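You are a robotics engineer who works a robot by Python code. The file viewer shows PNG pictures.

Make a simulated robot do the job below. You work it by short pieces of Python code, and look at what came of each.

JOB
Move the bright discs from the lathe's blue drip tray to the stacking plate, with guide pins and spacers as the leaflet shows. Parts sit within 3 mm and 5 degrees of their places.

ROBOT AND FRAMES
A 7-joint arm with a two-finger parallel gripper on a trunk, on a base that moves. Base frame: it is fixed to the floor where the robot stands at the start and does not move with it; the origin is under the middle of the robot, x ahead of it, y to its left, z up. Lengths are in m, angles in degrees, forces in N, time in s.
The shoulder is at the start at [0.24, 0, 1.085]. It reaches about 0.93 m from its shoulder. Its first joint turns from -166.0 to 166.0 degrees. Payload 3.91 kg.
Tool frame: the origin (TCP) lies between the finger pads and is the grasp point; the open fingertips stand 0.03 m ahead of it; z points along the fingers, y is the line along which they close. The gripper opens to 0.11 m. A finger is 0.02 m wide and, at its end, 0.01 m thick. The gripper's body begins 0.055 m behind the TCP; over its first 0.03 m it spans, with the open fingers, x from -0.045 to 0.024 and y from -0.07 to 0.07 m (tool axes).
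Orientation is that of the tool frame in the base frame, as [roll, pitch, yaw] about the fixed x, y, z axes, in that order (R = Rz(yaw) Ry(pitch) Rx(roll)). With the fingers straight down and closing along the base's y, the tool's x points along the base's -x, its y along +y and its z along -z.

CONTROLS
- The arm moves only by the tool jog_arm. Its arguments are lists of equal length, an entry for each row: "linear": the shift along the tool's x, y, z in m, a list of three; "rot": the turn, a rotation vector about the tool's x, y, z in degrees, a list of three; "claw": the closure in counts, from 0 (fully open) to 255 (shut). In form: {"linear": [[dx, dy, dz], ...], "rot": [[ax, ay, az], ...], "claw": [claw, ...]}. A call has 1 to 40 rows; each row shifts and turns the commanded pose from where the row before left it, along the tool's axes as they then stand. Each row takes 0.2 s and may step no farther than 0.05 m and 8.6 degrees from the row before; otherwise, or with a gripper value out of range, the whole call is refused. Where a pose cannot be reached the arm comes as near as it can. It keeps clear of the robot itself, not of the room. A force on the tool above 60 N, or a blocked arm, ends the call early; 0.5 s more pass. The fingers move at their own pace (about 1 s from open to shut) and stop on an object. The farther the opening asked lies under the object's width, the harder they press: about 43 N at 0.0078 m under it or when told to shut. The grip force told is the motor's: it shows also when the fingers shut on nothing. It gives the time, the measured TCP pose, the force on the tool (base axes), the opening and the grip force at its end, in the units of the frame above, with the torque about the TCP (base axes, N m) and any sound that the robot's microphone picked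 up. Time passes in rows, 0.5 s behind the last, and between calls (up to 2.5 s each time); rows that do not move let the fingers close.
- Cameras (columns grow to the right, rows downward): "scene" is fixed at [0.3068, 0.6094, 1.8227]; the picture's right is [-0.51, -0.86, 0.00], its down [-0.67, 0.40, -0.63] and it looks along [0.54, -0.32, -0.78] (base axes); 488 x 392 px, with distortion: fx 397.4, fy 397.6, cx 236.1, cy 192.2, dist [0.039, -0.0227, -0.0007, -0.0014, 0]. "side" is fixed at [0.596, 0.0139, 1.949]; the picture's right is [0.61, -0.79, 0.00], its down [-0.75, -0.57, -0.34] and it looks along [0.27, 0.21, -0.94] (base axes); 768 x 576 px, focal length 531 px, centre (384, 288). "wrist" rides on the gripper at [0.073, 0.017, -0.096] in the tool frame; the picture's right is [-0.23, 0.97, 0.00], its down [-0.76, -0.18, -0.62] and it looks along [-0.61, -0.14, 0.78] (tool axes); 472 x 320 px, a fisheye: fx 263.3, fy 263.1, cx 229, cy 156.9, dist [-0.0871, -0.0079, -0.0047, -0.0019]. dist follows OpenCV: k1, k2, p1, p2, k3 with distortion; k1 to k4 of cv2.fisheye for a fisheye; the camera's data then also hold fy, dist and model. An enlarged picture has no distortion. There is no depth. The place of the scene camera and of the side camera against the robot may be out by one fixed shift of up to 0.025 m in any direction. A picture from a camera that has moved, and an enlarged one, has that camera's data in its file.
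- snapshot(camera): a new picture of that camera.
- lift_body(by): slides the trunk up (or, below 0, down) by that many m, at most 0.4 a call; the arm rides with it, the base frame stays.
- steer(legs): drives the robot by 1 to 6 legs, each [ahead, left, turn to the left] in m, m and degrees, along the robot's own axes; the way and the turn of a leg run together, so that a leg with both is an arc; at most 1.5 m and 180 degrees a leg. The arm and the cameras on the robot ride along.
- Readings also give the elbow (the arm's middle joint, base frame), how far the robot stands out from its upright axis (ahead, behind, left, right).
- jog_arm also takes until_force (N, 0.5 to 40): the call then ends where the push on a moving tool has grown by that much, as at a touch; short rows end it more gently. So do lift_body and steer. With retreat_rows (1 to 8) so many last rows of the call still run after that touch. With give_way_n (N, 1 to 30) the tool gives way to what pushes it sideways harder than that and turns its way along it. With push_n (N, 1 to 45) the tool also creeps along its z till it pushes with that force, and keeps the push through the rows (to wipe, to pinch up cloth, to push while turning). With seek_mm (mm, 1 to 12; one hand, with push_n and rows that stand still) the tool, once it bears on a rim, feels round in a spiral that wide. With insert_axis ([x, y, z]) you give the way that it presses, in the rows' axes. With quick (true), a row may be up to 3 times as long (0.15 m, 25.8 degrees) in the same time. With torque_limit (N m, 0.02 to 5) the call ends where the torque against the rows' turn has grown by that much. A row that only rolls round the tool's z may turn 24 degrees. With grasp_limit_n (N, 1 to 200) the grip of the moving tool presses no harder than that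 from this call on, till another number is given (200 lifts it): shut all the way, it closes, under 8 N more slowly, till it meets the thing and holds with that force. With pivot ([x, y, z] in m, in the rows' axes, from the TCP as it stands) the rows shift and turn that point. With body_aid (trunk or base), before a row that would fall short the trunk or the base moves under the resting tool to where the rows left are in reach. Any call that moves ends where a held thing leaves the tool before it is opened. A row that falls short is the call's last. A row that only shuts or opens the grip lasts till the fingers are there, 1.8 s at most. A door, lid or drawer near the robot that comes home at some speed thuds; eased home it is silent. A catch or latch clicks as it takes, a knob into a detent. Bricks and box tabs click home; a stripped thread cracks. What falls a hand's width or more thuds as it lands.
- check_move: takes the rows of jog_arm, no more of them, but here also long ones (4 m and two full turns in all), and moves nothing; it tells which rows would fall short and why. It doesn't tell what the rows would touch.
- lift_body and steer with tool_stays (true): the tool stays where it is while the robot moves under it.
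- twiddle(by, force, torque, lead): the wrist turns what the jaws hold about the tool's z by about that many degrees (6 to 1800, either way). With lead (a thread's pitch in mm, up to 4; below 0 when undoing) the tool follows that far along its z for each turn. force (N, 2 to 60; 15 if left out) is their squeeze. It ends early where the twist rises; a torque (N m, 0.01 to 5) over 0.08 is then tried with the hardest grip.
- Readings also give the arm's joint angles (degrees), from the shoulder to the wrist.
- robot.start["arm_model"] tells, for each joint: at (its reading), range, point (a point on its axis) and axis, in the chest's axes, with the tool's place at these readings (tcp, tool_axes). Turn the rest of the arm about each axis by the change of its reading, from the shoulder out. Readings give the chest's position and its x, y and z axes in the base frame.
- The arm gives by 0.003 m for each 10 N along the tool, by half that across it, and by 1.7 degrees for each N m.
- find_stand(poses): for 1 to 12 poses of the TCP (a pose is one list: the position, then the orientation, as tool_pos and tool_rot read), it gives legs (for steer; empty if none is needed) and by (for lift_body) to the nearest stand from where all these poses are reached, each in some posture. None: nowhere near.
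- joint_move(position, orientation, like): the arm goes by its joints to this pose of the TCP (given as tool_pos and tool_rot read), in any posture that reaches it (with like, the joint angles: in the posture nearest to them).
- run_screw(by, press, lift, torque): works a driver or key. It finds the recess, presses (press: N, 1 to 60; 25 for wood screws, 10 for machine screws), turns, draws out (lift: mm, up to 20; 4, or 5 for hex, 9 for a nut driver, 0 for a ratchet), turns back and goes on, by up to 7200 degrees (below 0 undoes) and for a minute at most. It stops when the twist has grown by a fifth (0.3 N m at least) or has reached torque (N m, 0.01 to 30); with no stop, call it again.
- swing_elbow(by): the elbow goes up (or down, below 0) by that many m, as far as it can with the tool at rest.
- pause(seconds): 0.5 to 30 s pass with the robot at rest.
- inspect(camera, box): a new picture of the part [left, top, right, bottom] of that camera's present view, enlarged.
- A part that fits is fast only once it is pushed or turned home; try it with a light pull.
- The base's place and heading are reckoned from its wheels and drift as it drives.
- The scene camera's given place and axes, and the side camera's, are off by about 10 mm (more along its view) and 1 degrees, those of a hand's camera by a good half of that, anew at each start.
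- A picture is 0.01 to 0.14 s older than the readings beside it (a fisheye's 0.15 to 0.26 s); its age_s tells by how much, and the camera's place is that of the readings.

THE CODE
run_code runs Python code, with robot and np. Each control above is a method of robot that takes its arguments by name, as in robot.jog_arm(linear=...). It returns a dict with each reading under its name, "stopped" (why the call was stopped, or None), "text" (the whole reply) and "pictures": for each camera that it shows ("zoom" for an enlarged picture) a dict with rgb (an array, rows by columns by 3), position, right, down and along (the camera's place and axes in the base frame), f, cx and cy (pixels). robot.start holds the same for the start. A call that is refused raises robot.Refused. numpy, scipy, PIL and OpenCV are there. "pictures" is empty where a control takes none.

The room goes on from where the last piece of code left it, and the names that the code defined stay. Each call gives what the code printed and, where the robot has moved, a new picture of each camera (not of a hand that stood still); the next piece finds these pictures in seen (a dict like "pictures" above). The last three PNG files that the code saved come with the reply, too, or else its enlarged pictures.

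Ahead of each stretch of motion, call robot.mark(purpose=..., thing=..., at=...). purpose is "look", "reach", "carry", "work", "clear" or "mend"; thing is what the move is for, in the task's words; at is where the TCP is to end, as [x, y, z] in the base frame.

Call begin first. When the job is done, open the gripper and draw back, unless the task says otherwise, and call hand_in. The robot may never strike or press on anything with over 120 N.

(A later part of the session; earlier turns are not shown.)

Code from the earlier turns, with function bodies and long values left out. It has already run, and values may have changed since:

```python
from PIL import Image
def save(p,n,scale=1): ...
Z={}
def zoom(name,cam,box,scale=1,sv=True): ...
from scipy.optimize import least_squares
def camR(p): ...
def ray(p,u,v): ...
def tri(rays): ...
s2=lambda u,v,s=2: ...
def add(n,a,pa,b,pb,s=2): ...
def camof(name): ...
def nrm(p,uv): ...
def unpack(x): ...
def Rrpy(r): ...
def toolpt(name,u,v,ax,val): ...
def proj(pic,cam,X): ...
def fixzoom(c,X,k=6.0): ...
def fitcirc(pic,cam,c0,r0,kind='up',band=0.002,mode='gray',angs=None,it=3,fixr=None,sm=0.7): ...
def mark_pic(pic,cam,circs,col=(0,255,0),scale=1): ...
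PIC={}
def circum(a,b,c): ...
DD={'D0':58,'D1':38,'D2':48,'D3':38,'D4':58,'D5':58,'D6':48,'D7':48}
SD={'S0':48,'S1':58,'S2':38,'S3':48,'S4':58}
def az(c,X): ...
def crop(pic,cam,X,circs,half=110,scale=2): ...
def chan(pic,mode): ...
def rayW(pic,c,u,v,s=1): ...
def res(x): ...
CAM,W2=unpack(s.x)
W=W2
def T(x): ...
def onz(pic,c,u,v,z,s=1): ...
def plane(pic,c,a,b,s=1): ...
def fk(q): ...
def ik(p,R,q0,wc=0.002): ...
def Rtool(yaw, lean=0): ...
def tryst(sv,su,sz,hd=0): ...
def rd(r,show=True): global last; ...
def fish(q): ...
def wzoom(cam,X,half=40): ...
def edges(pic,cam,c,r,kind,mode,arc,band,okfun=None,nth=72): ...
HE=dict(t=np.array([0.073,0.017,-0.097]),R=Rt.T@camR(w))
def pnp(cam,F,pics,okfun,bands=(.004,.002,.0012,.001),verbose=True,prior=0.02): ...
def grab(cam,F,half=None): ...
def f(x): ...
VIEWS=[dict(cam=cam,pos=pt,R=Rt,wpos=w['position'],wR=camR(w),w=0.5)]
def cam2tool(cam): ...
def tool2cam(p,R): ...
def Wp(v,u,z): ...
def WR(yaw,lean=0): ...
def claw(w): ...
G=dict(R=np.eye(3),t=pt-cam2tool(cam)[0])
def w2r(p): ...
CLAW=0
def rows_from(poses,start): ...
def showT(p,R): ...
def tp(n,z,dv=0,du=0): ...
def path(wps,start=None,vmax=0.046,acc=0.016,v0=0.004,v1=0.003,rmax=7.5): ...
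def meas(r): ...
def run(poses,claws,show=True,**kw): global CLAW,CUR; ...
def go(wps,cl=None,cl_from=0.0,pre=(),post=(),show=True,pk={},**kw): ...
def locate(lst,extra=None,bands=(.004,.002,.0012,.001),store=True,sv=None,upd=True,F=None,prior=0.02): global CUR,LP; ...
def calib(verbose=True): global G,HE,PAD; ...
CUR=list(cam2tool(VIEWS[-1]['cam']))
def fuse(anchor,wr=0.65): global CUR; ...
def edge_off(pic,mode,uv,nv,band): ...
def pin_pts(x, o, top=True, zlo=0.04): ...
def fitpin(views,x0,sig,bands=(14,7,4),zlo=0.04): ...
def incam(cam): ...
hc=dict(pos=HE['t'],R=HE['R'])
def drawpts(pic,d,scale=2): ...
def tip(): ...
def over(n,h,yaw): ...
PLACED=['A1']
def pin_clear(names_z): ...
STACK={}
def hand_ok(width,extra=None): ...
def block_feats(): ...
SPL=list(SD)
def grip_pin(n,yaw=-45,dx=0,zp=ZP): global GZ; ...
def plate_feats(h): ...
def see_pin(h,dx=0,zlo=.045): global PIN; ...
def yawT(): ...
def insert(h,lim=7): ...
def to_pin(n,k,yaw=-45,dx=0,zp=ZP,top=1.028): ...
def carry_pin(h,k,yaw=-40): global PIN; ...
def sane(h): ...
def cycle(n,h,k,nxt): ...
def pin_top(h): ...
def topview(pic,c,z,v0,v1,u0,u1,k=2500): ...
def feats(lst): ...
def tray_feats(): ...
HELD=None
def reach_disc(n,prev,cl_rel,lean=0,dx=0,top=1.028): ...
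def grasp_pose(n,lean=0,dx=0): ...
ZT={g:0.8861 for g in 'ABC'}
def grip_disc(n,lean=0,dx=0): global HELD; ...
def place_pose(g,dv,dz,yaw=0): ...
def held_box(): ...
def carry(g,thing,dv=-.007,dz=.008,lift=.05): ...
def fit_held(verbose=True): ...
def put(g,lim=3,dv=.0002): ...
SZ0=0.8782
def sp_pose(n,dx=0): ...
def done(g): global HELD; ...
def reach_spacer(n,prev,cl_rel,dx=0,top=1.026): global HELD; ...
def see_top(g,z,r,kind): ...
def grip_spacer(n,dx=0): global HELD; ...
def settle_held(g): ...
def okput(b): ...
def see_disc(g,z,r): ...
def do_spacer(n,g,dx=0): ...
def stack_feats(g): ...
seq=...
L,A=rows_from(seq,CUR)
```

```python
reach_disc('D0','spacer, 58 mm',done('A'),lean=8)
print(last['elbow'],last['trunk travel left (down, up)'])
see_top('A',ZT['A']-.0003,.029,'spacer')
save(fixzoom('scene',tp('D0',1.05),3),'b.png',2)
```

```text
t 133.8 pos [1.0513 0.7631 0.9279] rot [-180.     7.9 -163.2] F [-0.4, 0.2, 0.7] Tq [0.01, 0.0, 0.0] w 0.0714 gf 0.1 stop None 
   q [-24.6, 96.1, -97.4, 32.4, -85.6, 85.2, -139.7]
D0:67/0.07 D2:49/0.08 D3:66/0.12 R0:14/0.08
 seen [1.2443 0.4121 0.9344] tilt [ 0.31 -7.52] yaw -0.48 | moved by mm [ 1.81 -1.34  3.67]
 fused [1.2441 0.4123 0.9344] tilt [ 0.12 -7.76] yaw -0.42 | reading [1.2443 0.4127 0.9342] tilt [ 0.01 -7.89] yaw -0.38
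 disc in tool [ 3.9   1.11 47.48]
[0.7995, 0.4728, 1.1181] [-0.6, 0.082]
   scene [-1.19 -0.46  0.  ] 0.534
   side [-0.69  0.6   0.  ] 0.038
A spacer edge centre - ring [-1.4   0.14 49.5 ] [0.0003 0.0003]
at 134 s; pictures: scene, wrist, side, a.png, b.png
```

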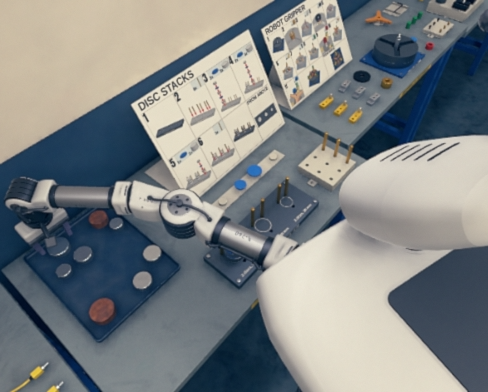

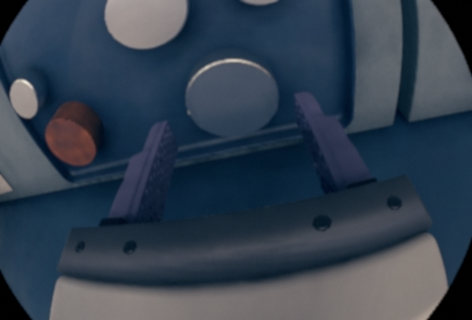

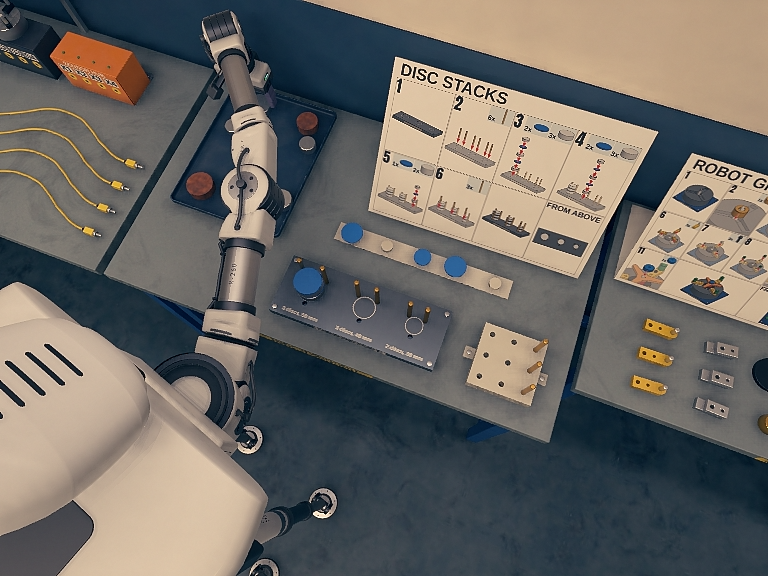

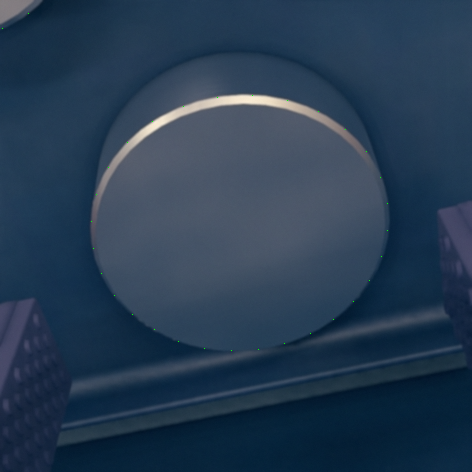

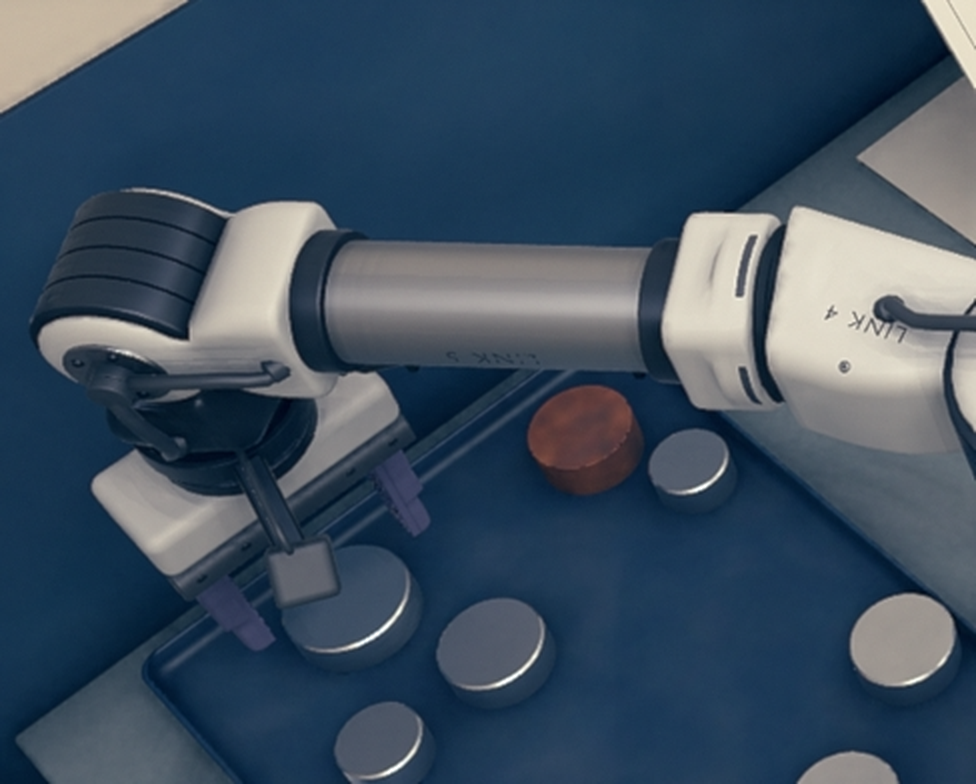

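```python
ZT['A']+=.0005
grip_disc('D0',lean=8); carry('A','bright disc, 58 mm'); settle_held('A')
```

```text
t 135.7 pos [1.0494 0.7642 0.8978] rot [ 179.7    8.3 -162.8] F [0.9, 0.2, 0.8] Tq [-0.03, -0.05, -0.04] w 0.0566 gf 43.0 stop None 
   q [-23.2, 94.0, -98.0, 35.5, -86.4, 82.2, -138.3]
t 140.1 pos [0.7656 0.3577 0.9755] rot [ 179.7    8.3 -162.8] F [-0.3, 0.8, -3.9] Tq [-0.02, 0.04, -0.01] w 0.0566 gf 43.4 stop None 
   q [63.7, 101.4, -72.5, 146.8, -76.8, 86.3, -111.8]
A3:56/0.02 B0:44/0.02 B3:34/0.04
 seen [0.8505 0.1072 0.9875] tilt [ 0.52 -8.17] yaw -0.02 | moved by mm [ 0.23 -2.24  7.72]
 fused [0.8504 0.1074 0.9875] tilt [ 0.39 -8.25] yaw 0.00 | reading [0.8516 0.1098 0.9817] tilt [ 0.31 -8.29] yaw 0.02
 held: assumed [ 0.97 -0.   36.93] seen [9.800e-01 1.000e-02 3.543e+01] res [np.float64(0.21), np.float64(0.27)] [32, 35]
 bottom centre - place [-6.91 -1.87 17.21]
at 140 s; pictures: scene, wrist, side, a.png
```

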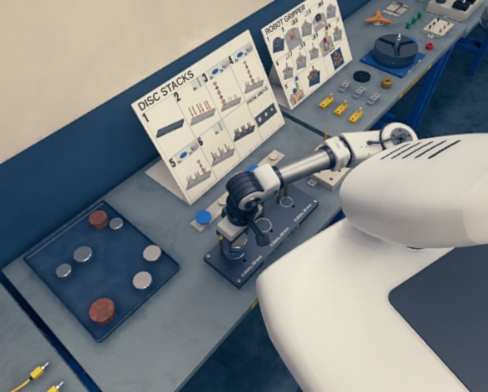

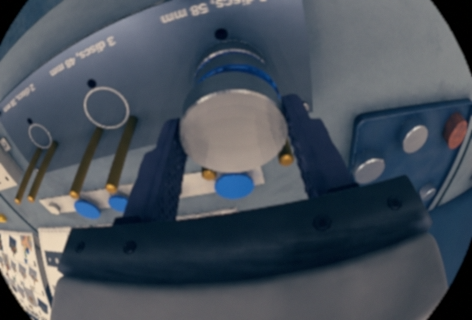

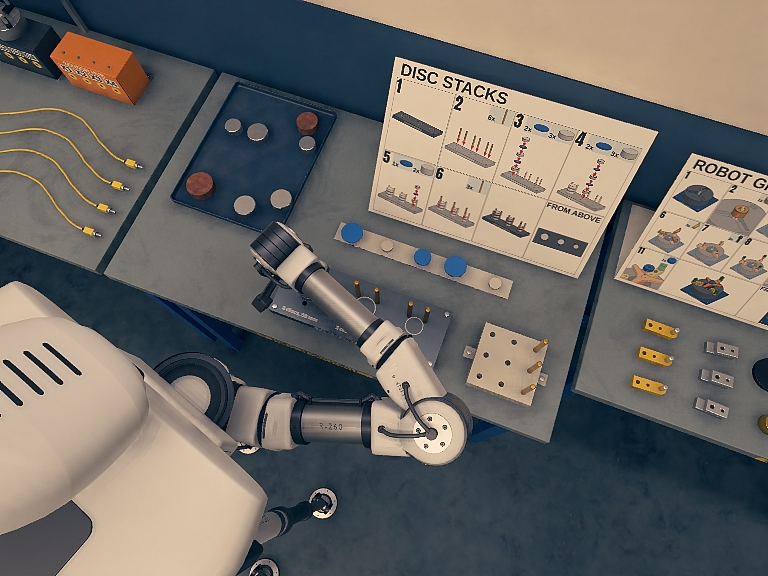

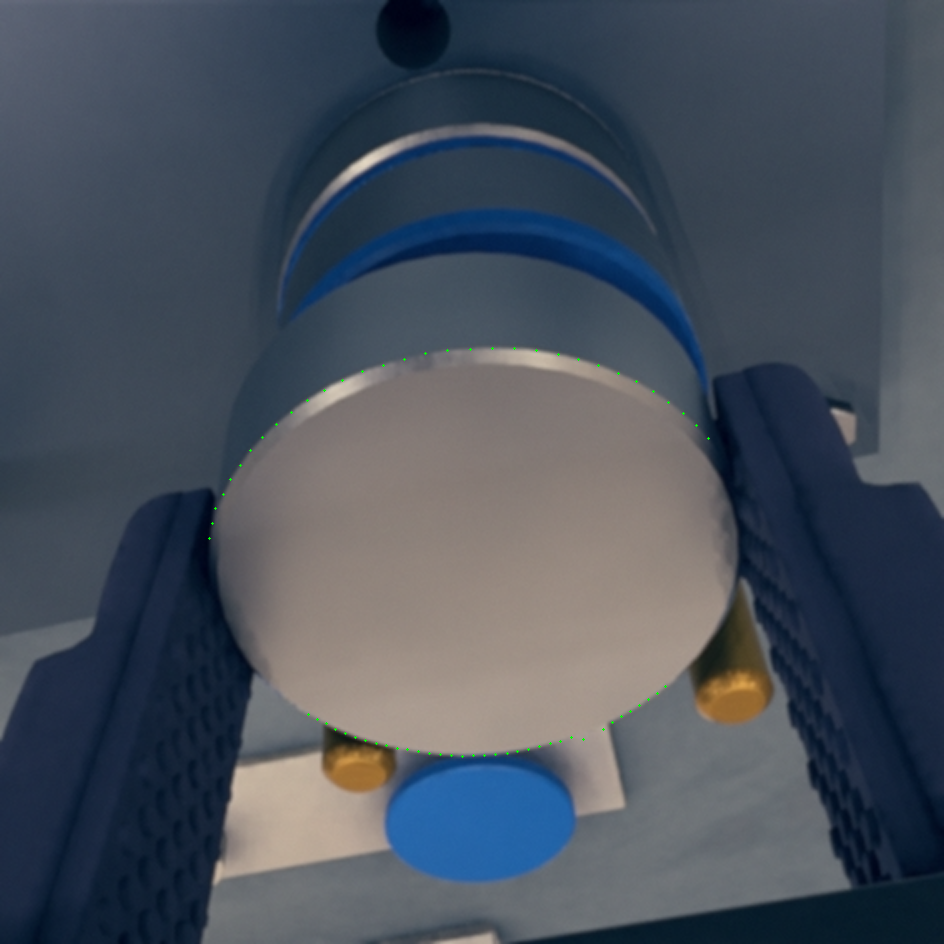

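```python
VIEWS.pop()
def from_reading():
    global CUR
    p,R=meas(last); CUR=[G['R'].T@(p-G['t']),G['R'].T@R]
print(last['text'])
from_reading()
locate(['A3','B0','B3','C0','C3','S0','S2','S3','D6','D7'],extra=held_box(),bands=(.004,.003,.002,.001),store=False,sv=['A3','B0','C0']); fuse(np.r_[W['A0'][:2],ZT['A']])
print(' bottom centre - place',(T(CUR[0]+CUR[1]@HELD['c']-np.r_[W['A0'][:2],ZT['A']])*1000).round(2))
save(fixzoom('scene',tp('A0',.95)),'b.png',2)
```

```text
t: 140.1
tool_pos: [0.7656, 0.3577, 0.9755]
tool_rot: [179.7, 8.3, -162.8]
wrist_force: [-0.3, 0.8, -3.9]
wrist_torque: [-0.02, 0.04, -0.01]
grip_width: 0.0566
gripper_force: 43.4
joint angles: [63.7, 101.4, -72.5, 146.8, -76.8, 86.3, -111.8]
elbow: [0.6763, -0.0062, 1.1683]
out of reach, approached as far as the arm can: row 21 (row 21: joint 4 at its end (1 is at the shoulder); short by 0.007 m and 0.0 degrees)
joints allow a turn about the tool's z of: [150.0, -60.0]
trunk travel left (down, up): [-0.6, 0.082]
robot x, y, heading: [0.2489, 0.2894, 0.2]
stands out: [0.558, 0.34, 0.34, 0.363]
chest position: [0.3877, 0.2895, 1.085]
chest axes: [[1.0, 0.0042, -0.0001], [-0.0042, 1.0, -0.0001], [0.0001, 0.0001, 1.0]]
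A3:56/0.02 B0:72/0.04 B3:65/0.03 C0:64/0.04 C3:69/0.13 S0:36/0.04 S2:17/0.06 S3:35/0.11 D6:60/0.30 D7:45/0.12
 seen [0.8509 0.1076 0.9872] tilt [ 0.33 -8.03] yaw -0.04 | moved by mm [-0.69 -2.17  5.49]
 fused [0.8507 0.1076 0.9872] tilt [ 0.32 -8.2 ] yaw -0.00 | reading [0.8516 0.1098 0.9817] tilt [ 0.31 -8.29] yaw 0.02
 bottom centre - place [-6.64 -1.69 16.89]
at 140 s; pictures: a.png, b.png
```

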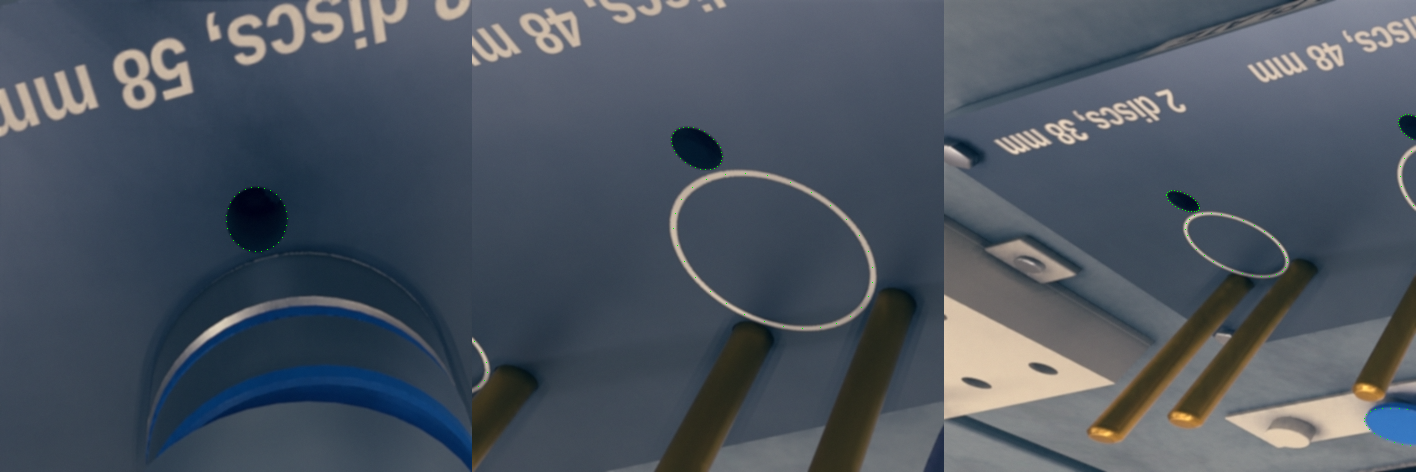

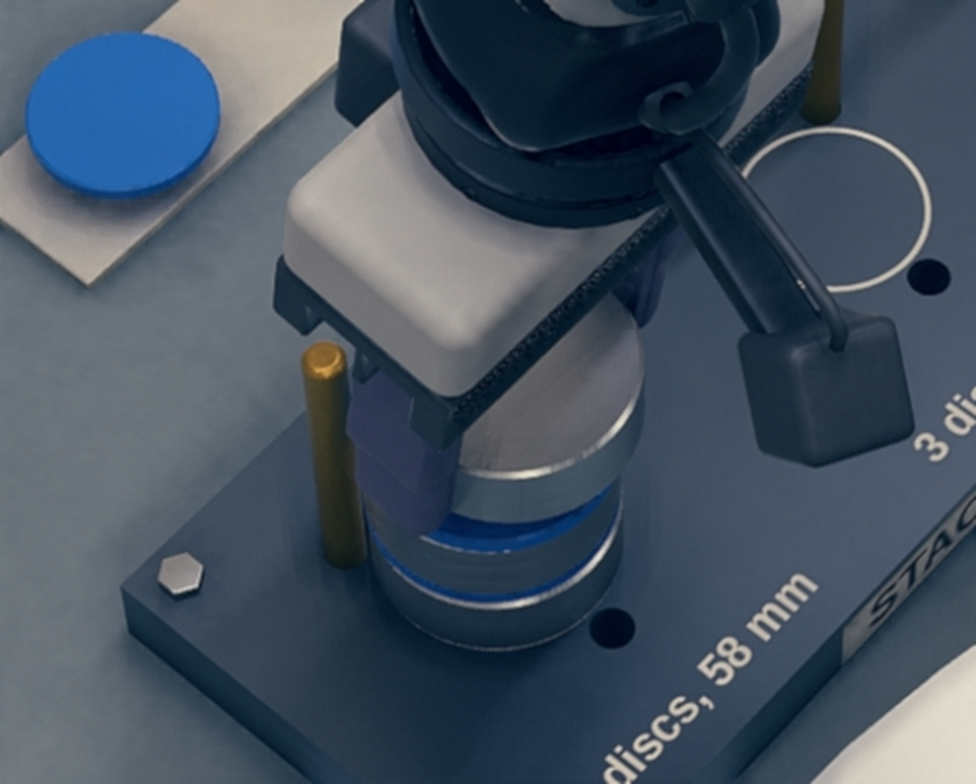

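```python
rd(robot.pause(seconds=0.5)); from_reading()
AF=['A3','B0','B3','C0','C3','S0','S2','S3']
locate(AF,extra=held_box(),bands=(.004,.003,.002,.001),store=False); fuse(np.r_[W['A0'][:2],ZT['A']])
b=T(CUR[0]+CUR[1]@HELD['c']-np.r_[W['A0'][:2],ZT['A']]); print(' bottom centre - place',(b*1000).round(2))
seq=[place_pose('A',-.003,.009),place_pose('A',-.001,.005),place_pose('A',0,0),place_pose('A',0,-.004)]
L,A=rows_from(seq,CUR); print(robot.check_move(linear=L,rot=A,claw=[CLAW]*len(L))['text'])
```

```text
t 140.6 pos [0.7663 0.3567 0.9764] rot [ 179.7    8.3 -162.8] F [-0.7, -0.7, -3.8] Tq [0.01, 0.0, 0.0] w 0.0566 gf 43.3 stop None 
   q [63.7, 101.4, -72.4, 146.8, -76.7, 86.4, -111.9]
A3:56/0.04 B0:72/0.07 B3:66/0.03 C0:64/0.04 C3:69/0.11 S0:36/0.05 S2:18/0.12 S3:35/0.11
 seen [0.8523 0.1079 0.9818] tilt [ 0.32 -8.09] yaw -0.05 | moved by mm [ 0.31 -0.66 -0.83]
 fused [0.8522 0.1079 0.9818] tilt [ 0.32 -8.22] yaw -0.00 | reading [0.852  0.1086 0.9826] tilt [ 0.31 -8.29] yaw 0.02
 bottom centre - place [-5.21 -1.35 11.48]
every row is in reach
at 141 s; pictures: scene, wrist, side, 485_zoom.png, 486_zoom.png, 487_zoom.png
```

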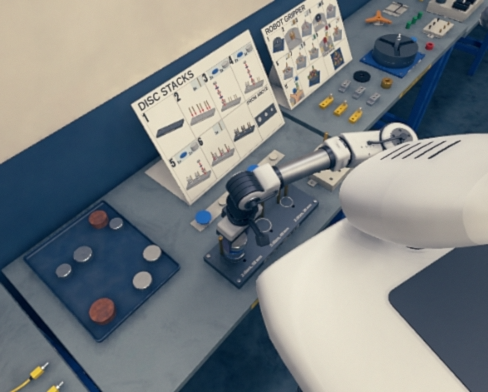

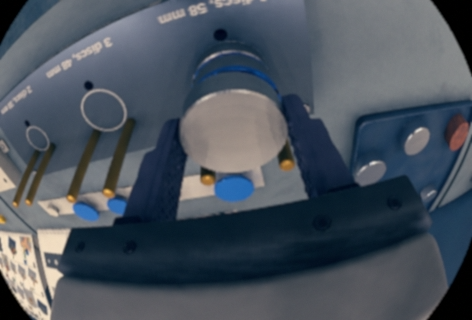

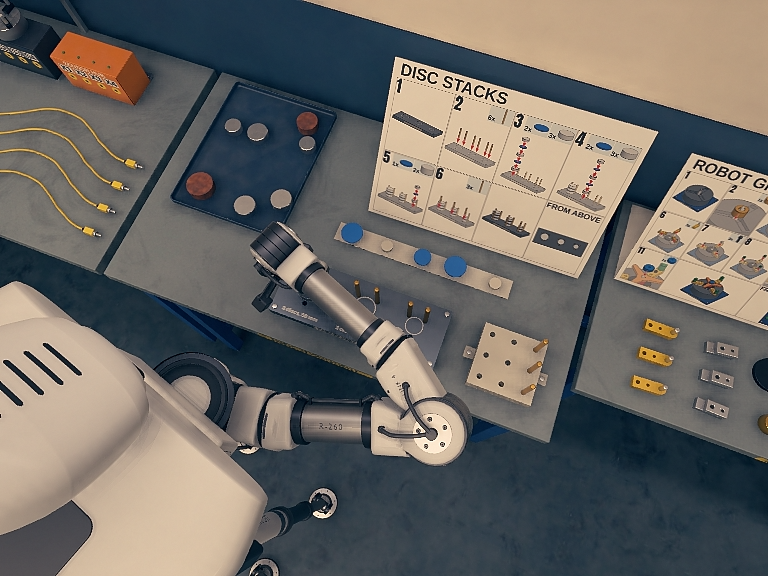

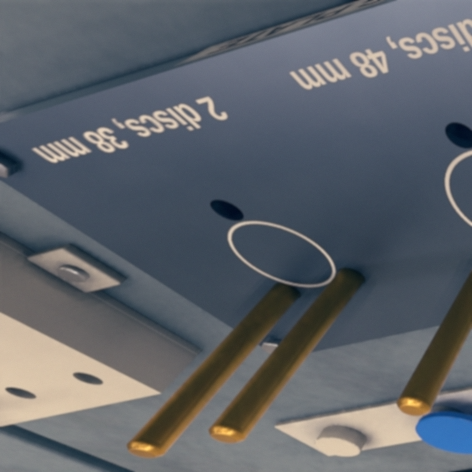

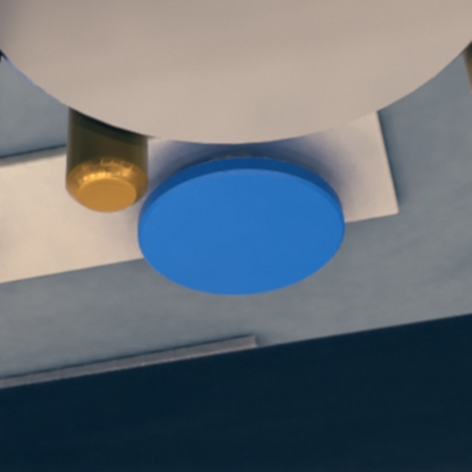

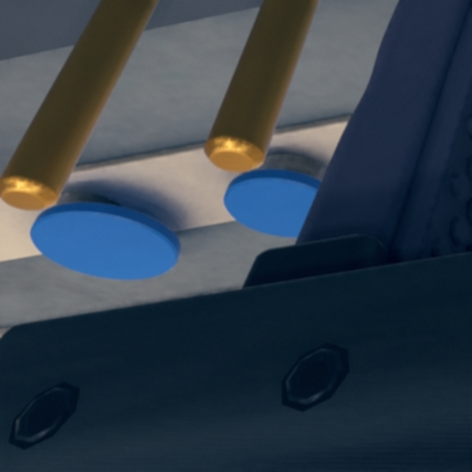

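```python
_run=run
def run(poses,claws,show=True,**kw):
    r=_run(poses,claws,show,**kw)
    for ln in r['text'].split('\n'):
        if any(k in ln for k in ['out of reach','sound','thud','click','left the tool','slid']): print('  !!',ln)
    return r
poses=[place_pose('A',-.0035,.0098),place_pose('A',-.0015,.007),place_pose('A',-.0006,.0048)]; poses+=[poses[-1]]*2
run(poses,[CLAW]*5)
locate(AF,extra=held_box(),bands=(.004,.003,.002,.001),store=False); fuse(np.r_[W['A0'][:2],ZT['A']])
Z['held']=wzoom(hc,HELD['c']-[0,0,.01],85); settle_held('A')
```

```text
t 141.7 pos [0.7709 0.3581 0.9699] rot [-180.     7.9 -162.9] F [-0.3, -0.1, -4.2] Tq [-0.01, 0.02, 0.0] w 0.0566 gf 43.0 stop None 
   q [62.5, 101.5, -74.2, 146.0, -77.9, 86.1, -111.7]
A3:56/0.02 B0:72/0.04 B3:65/0.04 C0:63/0.05 C3:69/0.12 S0:36/0.07 S2:20/0.12 S3:35/0.09
 seen [0.8576 0.109  0.9758] tilt [-0.02 -7.66] yaw -0.01 | moved by mm [ 0.74 -0.44  0.65]
 fused [0.8575 0.109  0.9758] tilt [ 0.   -7.81] yaw -0.06 | reading [0.8568 0.1086 0.9761] tilt [ 0.01 -7.89] yaw -0.08
 held: assumed [9.800e-01 1.000e-02 3.543e+01] seen [ 1.000e+00 -1.000e-02  3.542e+01] res [np.float64(0.22), np.float64(0.23)] [32, 31]
 bottom centre - place [-0.1  -0.47  5.43]
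at 142 s; pictures: scene, wrist, side, a.png
```

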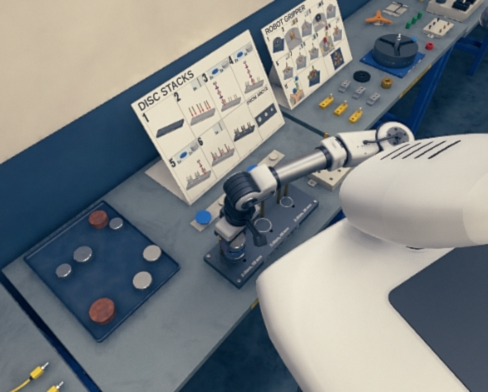

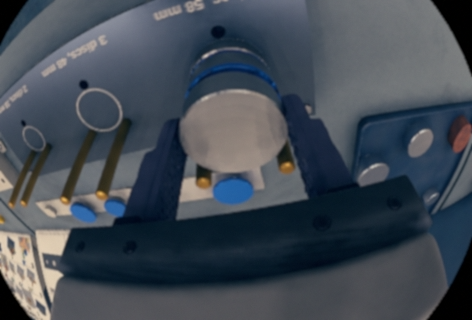

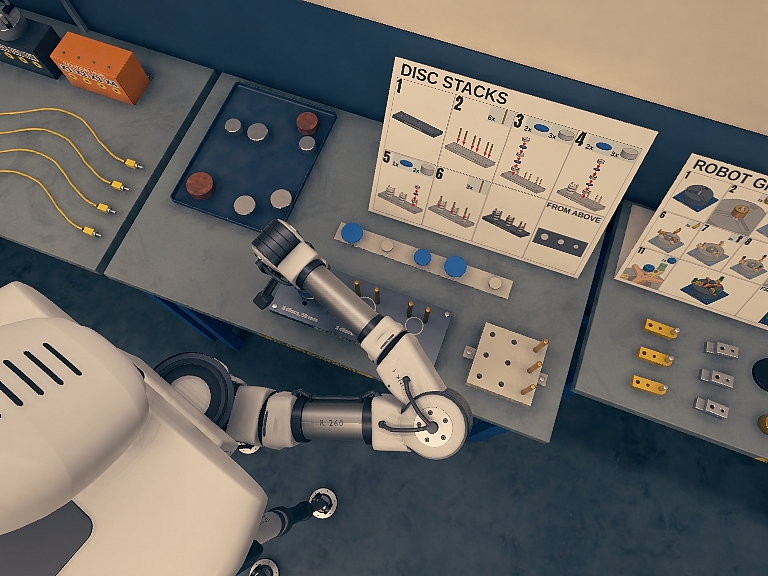

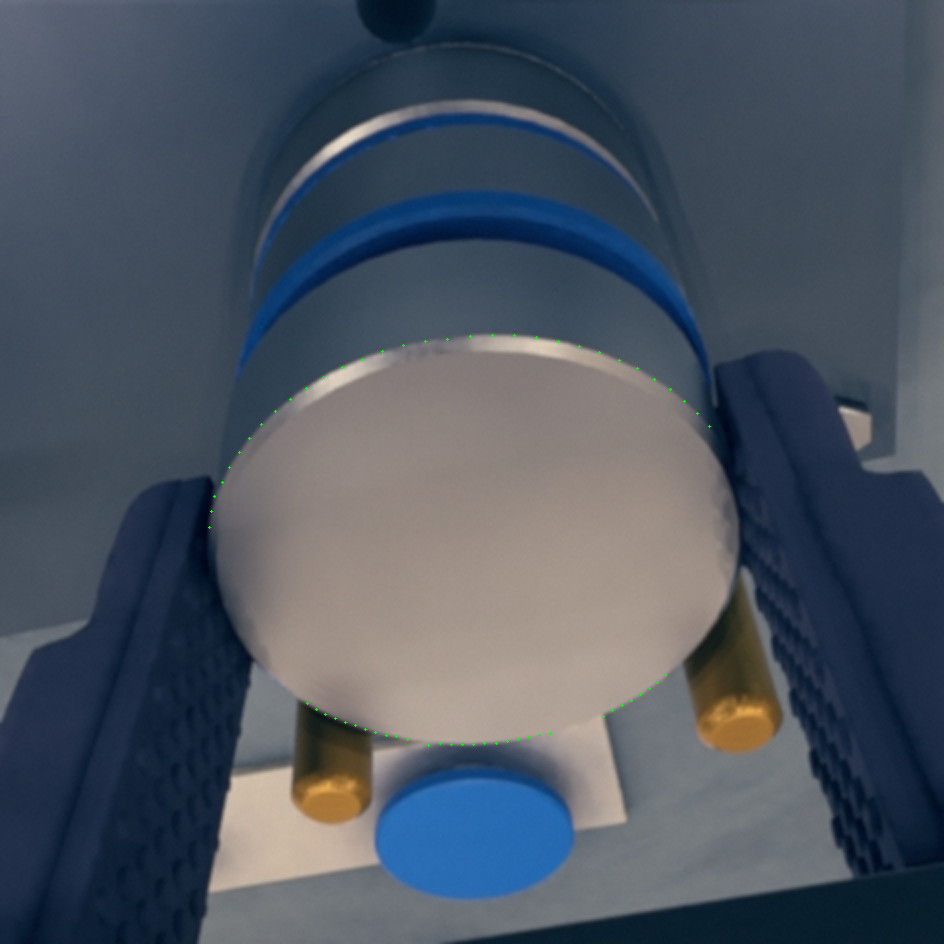

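```python
def put_down(g,zs,lim=4,dv=.0002,FE=None):
    poses=[place_pose(g,dv,z) for z in zs]
    run(poses,[CLAW]*len(poses),until_force=lim)
    locate(FE or stack_feats(g),extra=held_box(),bands=(.003,.002,.001),store=False); fuse(np.r_[W[g+'0'][:2],ZT[g]])
    Z['held']=wzoom(hc,HELD['c']-[0,0,HELD['h']/2],85); c=fit_held()
    b=T(CUR[0]+CUR[1]@c-np.r_[W[g+'0'][:2],ZT[g]]); print(' bottom centre - place',(b*1000).round(2)); return b
b=put_down('A',[.0038,.0024,.001,-.0003,-.0016,-.003,-.0043])
```

```text
t 143.4 pos [0.7708 0.36   0.9659] rot [-179.7    8.2 -162.7] F [0.4, 0.0, -1.3] Tq [0.06, 0.03, 0.02] w 0.0566 gf 43.1 stop stopped in row 6: the force on the tool changed by as much as was asked; the commanded pose now lies on the row's line, as far along as the tool got 
   q [62.3, 101.5, -75.0, 146.5, -79.0, 85.8, -111.1]
  ended early/off; short of aim by [-0.0003 -0.0014 -0.0057]
   t: 143.4
A3:56/0.02 B0:72/0.04 B3:65/0.03 C0:63/0.05 C3:67/0.14 S0:36/0.06 S2:20/0.12 S3:33/0.11
 seen [0.8572 0.1098 0.9714] tilt [-0.28 -7.97] yaw 0.03 | moved by mm [-0.79 -1.03 -0.35]
 fused [0.8571 0.1098 0.9714] tilt [-0.28 -8.12] yaw 0.09 | reading [0.8572 0.1104 0.9721] tilt [-0.29 -8.19] yaw 0.12
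 held: assumed [ 1.000e+00 -1.000e-02  3.542e+01] seen [1.050e+00 1.000e-02 3.529e+01] res [np.float64(0.2), np.float64(0.57)] [32, 36]
 bottom centre - place [-0.4   0.2   1.22]
at 143 s; pictures: scene, wrist, side, a.png
```

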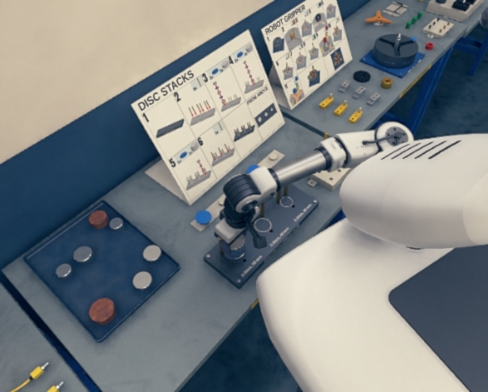

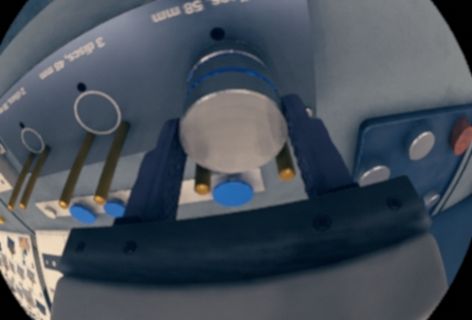

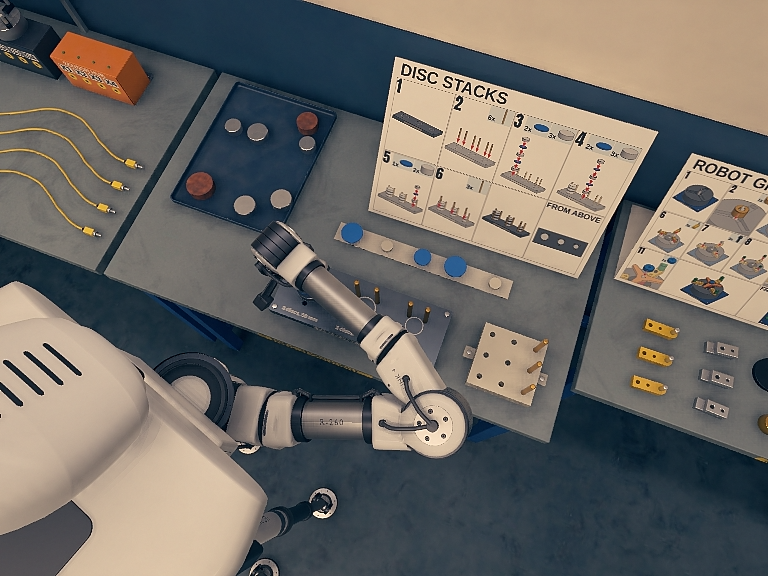

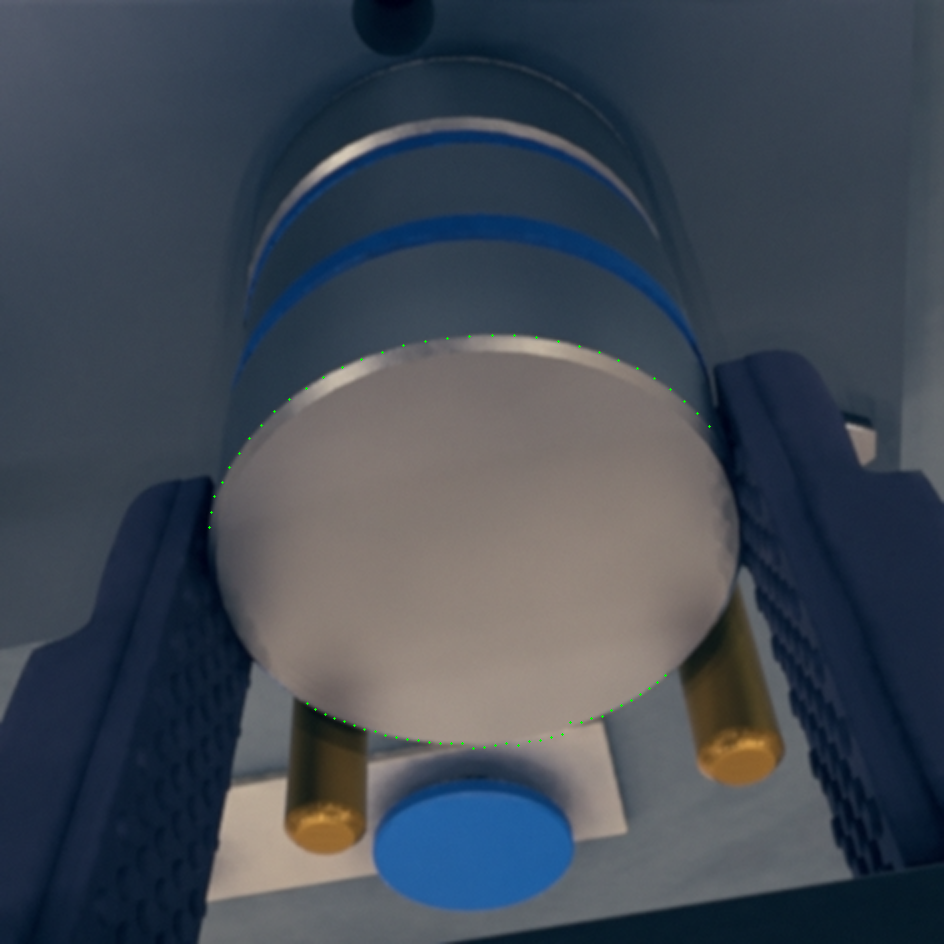

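```python
reach_disc('D6','bright disc, 58 mm',done('A'))
see_disc('A',ZT['A'],.029); save(PIC['top','scene'],'b.png',2)
```

```text
t 147.3 pos [0.8335 0.6055 0.9246] rot [-1.798e+02  1.000e-01 -1.628e+02] F [-0.2, 0.7, 0.0] Tq [0.04, 0.01, 0.01] w 0.0624 gf 0.1 stop None 
   q [13.1, 102.2, -91.6, 110.0, -79.1, 84.4, -100.7]
D6:72/0.06 D7:17/0.09 R1:36/0.05
 seen [0.9901 0.327  0.9302] tilt [-0.11  0.01] yaw 0.03 | moved by mm [ 0.47  0.05 -0.77]
 fused [0.9901 0.3271 0.9302] tilt [-0.16 -0.06] yaw 0.02 | reading [0.9896 0.3265 0.9309] tilt [-0.19 -0.09] yaw 0.02
 disc in tool [4.600e-01 3.000e-02 4.344e+01]
   scene [-0.26 -0.31] 29.0 0.028
   side [-0.4  -0.09] 28.21 0.143
A top centre - ring [-0.45 -0.17 69.31] [0. 0.]
at 147 s; pictures: scene, wrist, side, a.png, b.png
```

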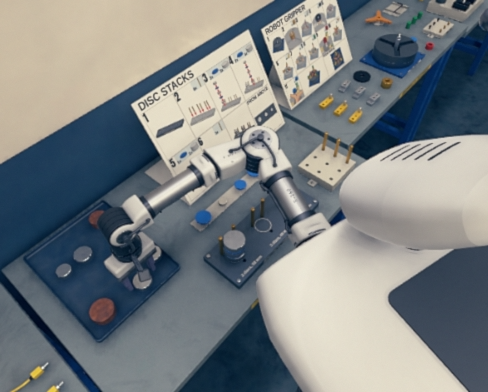

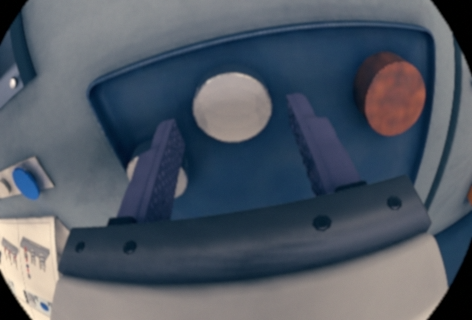

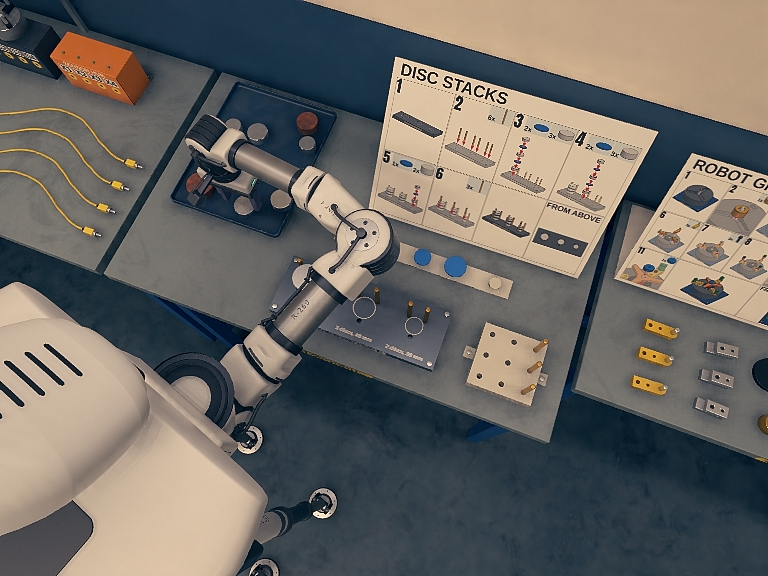

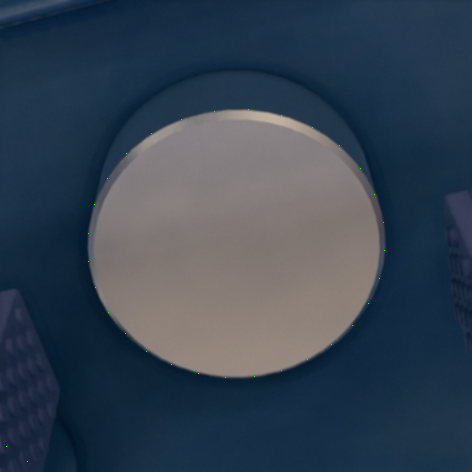

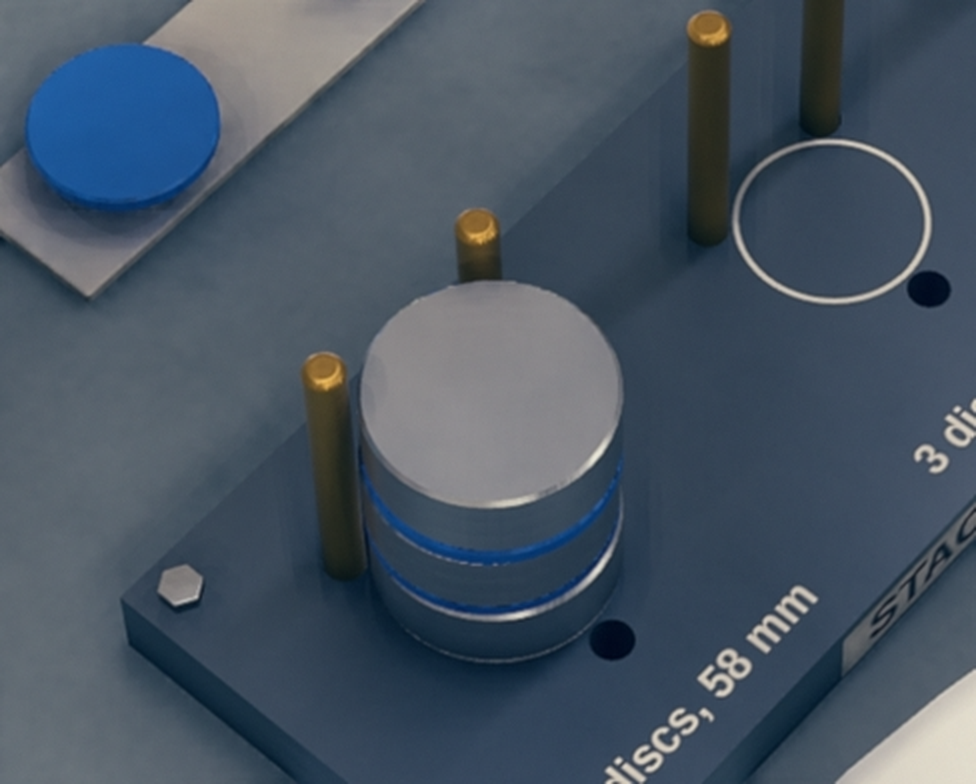

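```python
def do_disc(n,g,dx=0):
    grip_disc(n,dx=dx); carry(g,f'bright disc, {DD[n]} mm'); settle_held(g)
    return put(g,lim=3.5,dv=.0003)
b=do_disc('D6','B')
```

```text
t 149.2 pos [0.8315 0.6074 0.8998] rot [-1.798e+02  1.000e-01 -1.628e+02] F [-0.2, -0.1, -0.7] Tq [-0.02, -0.02, 0.01] w 0.0468 gf 42.6 stop None 
   q [12.6, 100.4, -94.2, 110.3, -81.6, 82.6, -100.1]
t 153.7 pos [0.8045 0.2442 0.9248] rot [ 1.800e+02  1.000e-01 -1.628e+02] F [-0.2, 0.2, -2.9] Tq [0.02, -0.01, 0.03] w 0.0468 gf 43.1 stop None 
   q [77.6, 92.0, -81.9, 138.2, -82.6, 93.8, -136.0]
A3:57/0.08 B3:30/0.01 C0:72/0.04 C3:66/0.04
 seen [ 0.8553 -0.0104  0.9307] tilt [-0.02  0.31] yaw 0.00 | moved by mm [ 0.82  0.12 -0.41]
 fused [ 0.8551 -0.0104  0.9307] tilt [0.   0.05] yaw 0.01 | reading [ 0.8552 -0.0102  0.931 ] tilt [ 0.01 -0.09] yaw 0.02
 held: assumed [ 0.  0. 37.] seen [-0.12  0.06 36.66] res [np.float64(0.15), np.float64(0.16)] [34, 36]
 bottom centre - place [-6.3   0.17  7.9 ]
t 155.7 pos [0.8102 0.246  0.9172] rot [ 1.800e+02  1.000e-01 -1.628e+02] F [0.7, 0.3, -2.9] Tq [0.01, -0.02, 0.03] w 0.0468 gf 43.0 stop stopped in row 7: the force on the tool changed by as much as was asked; the commanded pose now lies on the row's line, as far along as the tool got 
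   q [76.6, 91.7, -83.2, 137.3, -83.8, 93.3, -136.0]
  ended early/off; short of aim by [ 0.0006 -0.0002 -0.0053]
   t: 155.7
A3:57/0.06 B3:56/0.01 C0:72/0.04 C3:66/0.04
 seen [ 0.8616 -0.0103  0.9235] tilt [0.01 0.3 ] yaw 0.03 | moved by mm [0.49 0.09 0.44]
 fused [ 0.8614 -0.0103  0.9235] tilt [0.01 0.04] yaw 0.02 | reading [ 0.8612 -0.0101  0.9234] tilt [ 0.01 -0.09] yaw 0.02
 held: assumed [-0.12  0.06 36.66] seen [-0.12  0.07 36.67] res [np.float64(0.16), np.float64(0.14)] [34, 36]
 bottom centre - place [-0.01  0.31  0.74]
at 156 s; pictures: scene, wrist, side, a.png
```

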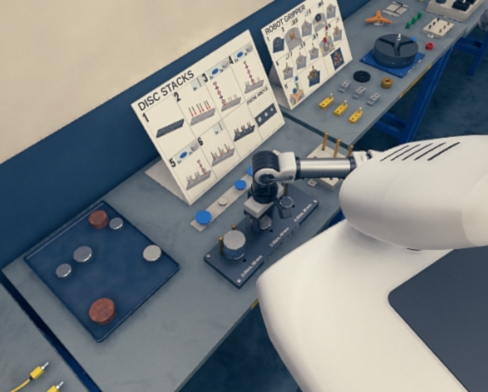

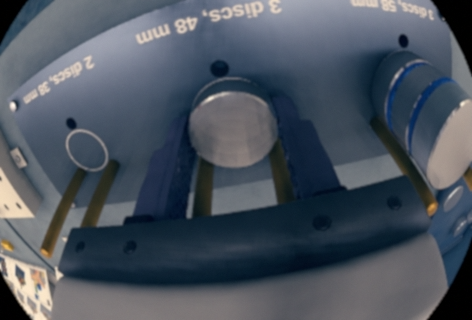

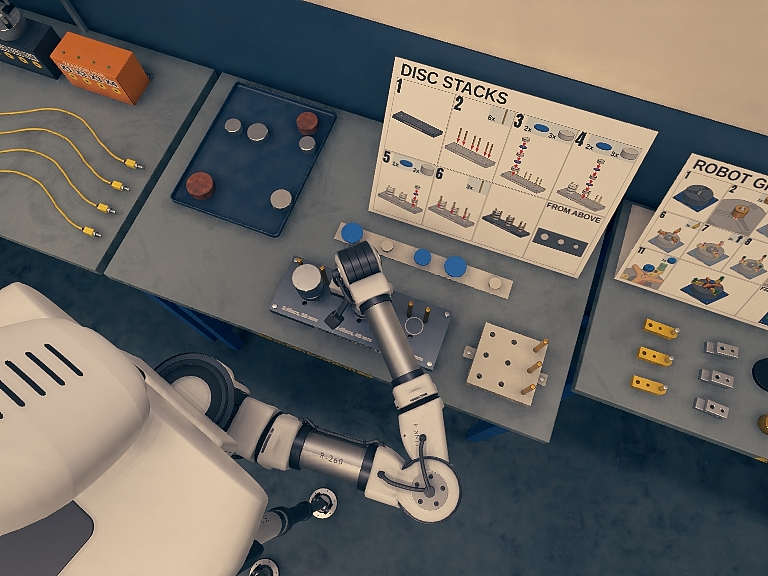

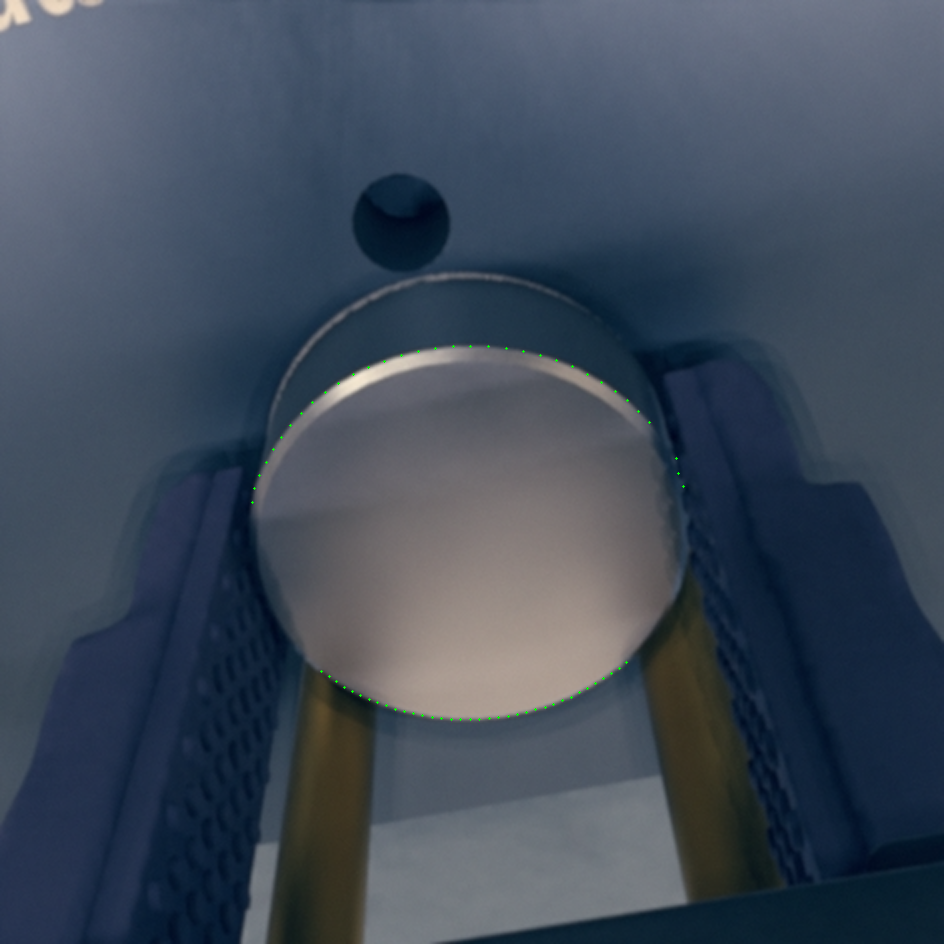

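```python
def fit_held(bands=(16,8,3),sig=(.003,.003,.0006)):
    Rp=HELD['R']; cam=dict(pos=Rp.T@HE['t'],R=Rp.T@HE['R']); pic=Z['held']; r=HELD['r']; h=HELD['h']
    c0=Rp.T@HELD['c']; c=c0.copy(); d=c-cam['pos']; a=np.arctan2(d[1],d[0])
    if h>.01: arcs=[(np.pi,68,r-.00005,h-.0012,'red'),(0,50,r-.0012,h,'red')]
    else: arcs=[(np.pi,66,r-.0001,.0005,'blue'),(0,50,r-.0004,h-.0001,'blue')]
    def model(c,k):
        off,sp,rr,zz,mode=arcs[k]; th=a+off+np.radians(np.linspace(-sp,sp,36)); N=np.c_[np.cos(th),np.sin(th),0*th]; return c+[0,0,zz]+N*rr,N
    for band in bands:
        data=[]
        for k in range(2):
            P,N=model(c,k); uv=proj(pic,cam,P); tv=proj(pic,cam,P+np.cross(N,[0,0,1])*1e-4)-uv; nv=np.c_[-tv[:,1],tv[:,0]]; nv/=np.linalg.norm(nv,axis=1)[:,None]; nv*=np.sign((nv*(proj(pic,cam,P+N*1e-4)-uv)).sum(1))[:,None]
            e,ok=edge_off(pic,arcs[k][4],uv,nv,band); data.append((e,nv,ok))
        def f(x,split=False):
            r_=[(((proj(pic,cam,model(x,k)[0])-e)*nv).sum(1)*ok)/1.0 for k,(e,nv,ok) in enumerate(data)]
            if split: return r_
            return np.r_[np.concatenate(r_),(x-c0)/np.array(sig)]
        c=least_squares(f,c,x_scale=.001,loss='soft_l1').x
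    rs=[np.median(abs(x)).round(2) for x in f(c,True)]
    print(' part in hand frame: assumed',(HELD['c']*1000).round(2),'seen',(Rp@c*1000).round(2),'res',rs,[int(x[2].sum()) for x in data])
    Image.fromarray(drawpts(pic,(np.vstack([x[0] for x in data]),None,np.r_[data[0][2],data[1][2]]),2)).save('a.png')
    assert max(rs)<1.0
    return Rp@c
def see_obj(n):
    global HELD,CUR
    dead=CUR[0].copy(); from_reading(); R=CUR[1]; p=(CUR[0]+dead)/2
    sp=n[0]=='S'; X=np.r_[W[n][:2],SZ0 if sp else .868]
    HELD=dict(n=n,r=(SD if sp else DD)[n]/2000,h=.004 if sp else .02,c=R.T@(X-p),R=R.T,lean=0)
    Z['held']=wzoom(hc,HELD['c']-[0,0,HELD['h']/2],80); c=fit_held((30,16,8,3),(.003,.003,.002)); assert np.linalg.norm(c-HELD['c'])<.004
    CUR=[X-R@c,R]; HELD=None; print(' hand',showT(*CUR))
def reach_spacer(n,prev,cl_rel,dx=0,top=1.026):
    p,R=CUR; up=p.copy(); up[2]=top; aim,R2=sp_pose(n,dx)
    robot.mark(purpose='clear',thing=prev,at=w2r(up).tolist())
    run([tuple(CUR)],[cl_rel],show=False)
    robot.mark(purpose='reach',thing=f'spacer, {SD[n]} mm',at=w2r(aim).tolist())
    go([(up,R,.022),(np.r_[aim[:2],top-.008],R2,.05),(aim+[0,0,.014],R2)],post=[cl_rel]*2,pk=dict(acc=.013))
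    see_obj(n)
okput(b)
reach_spacer('S3','bright disc, 48 mm',done('B'))
see_disc('B',ZT['B'],.024)
```

```text
t 159.9 pos [1.004  0.1504 0.9149] rot [1.799e+02 1.000e-01 1.771e+02] F [-0.6, -0.7, 0.6] Tq [-0.01, 0.01, 0.04] w 0.0609 gf 0.0 stop None 
   q [63.4, 95.3, -89.3, 95.6, -84.5, 90.2, -144.7]
 part in hand frame: assumed [ 0.18 -0.05 43.42] seen [ 0.17  0.53 42.87] res [np.float64(0.53), np.float64(0.15)] [36, 36]
 hand [ 1.0178 -0.1592  0.9211] tilt [ 0.11 -0.09] yaw -20.08
   scene [0.43 0.2 ] 24.0 0.027
   side [0.4  0.18] 23.02 0.024
B top centre - ring [ 0.42  0.19 19.92] [0. 0.]
at 160 s; pictures: scene, wrist, side, a.png
```

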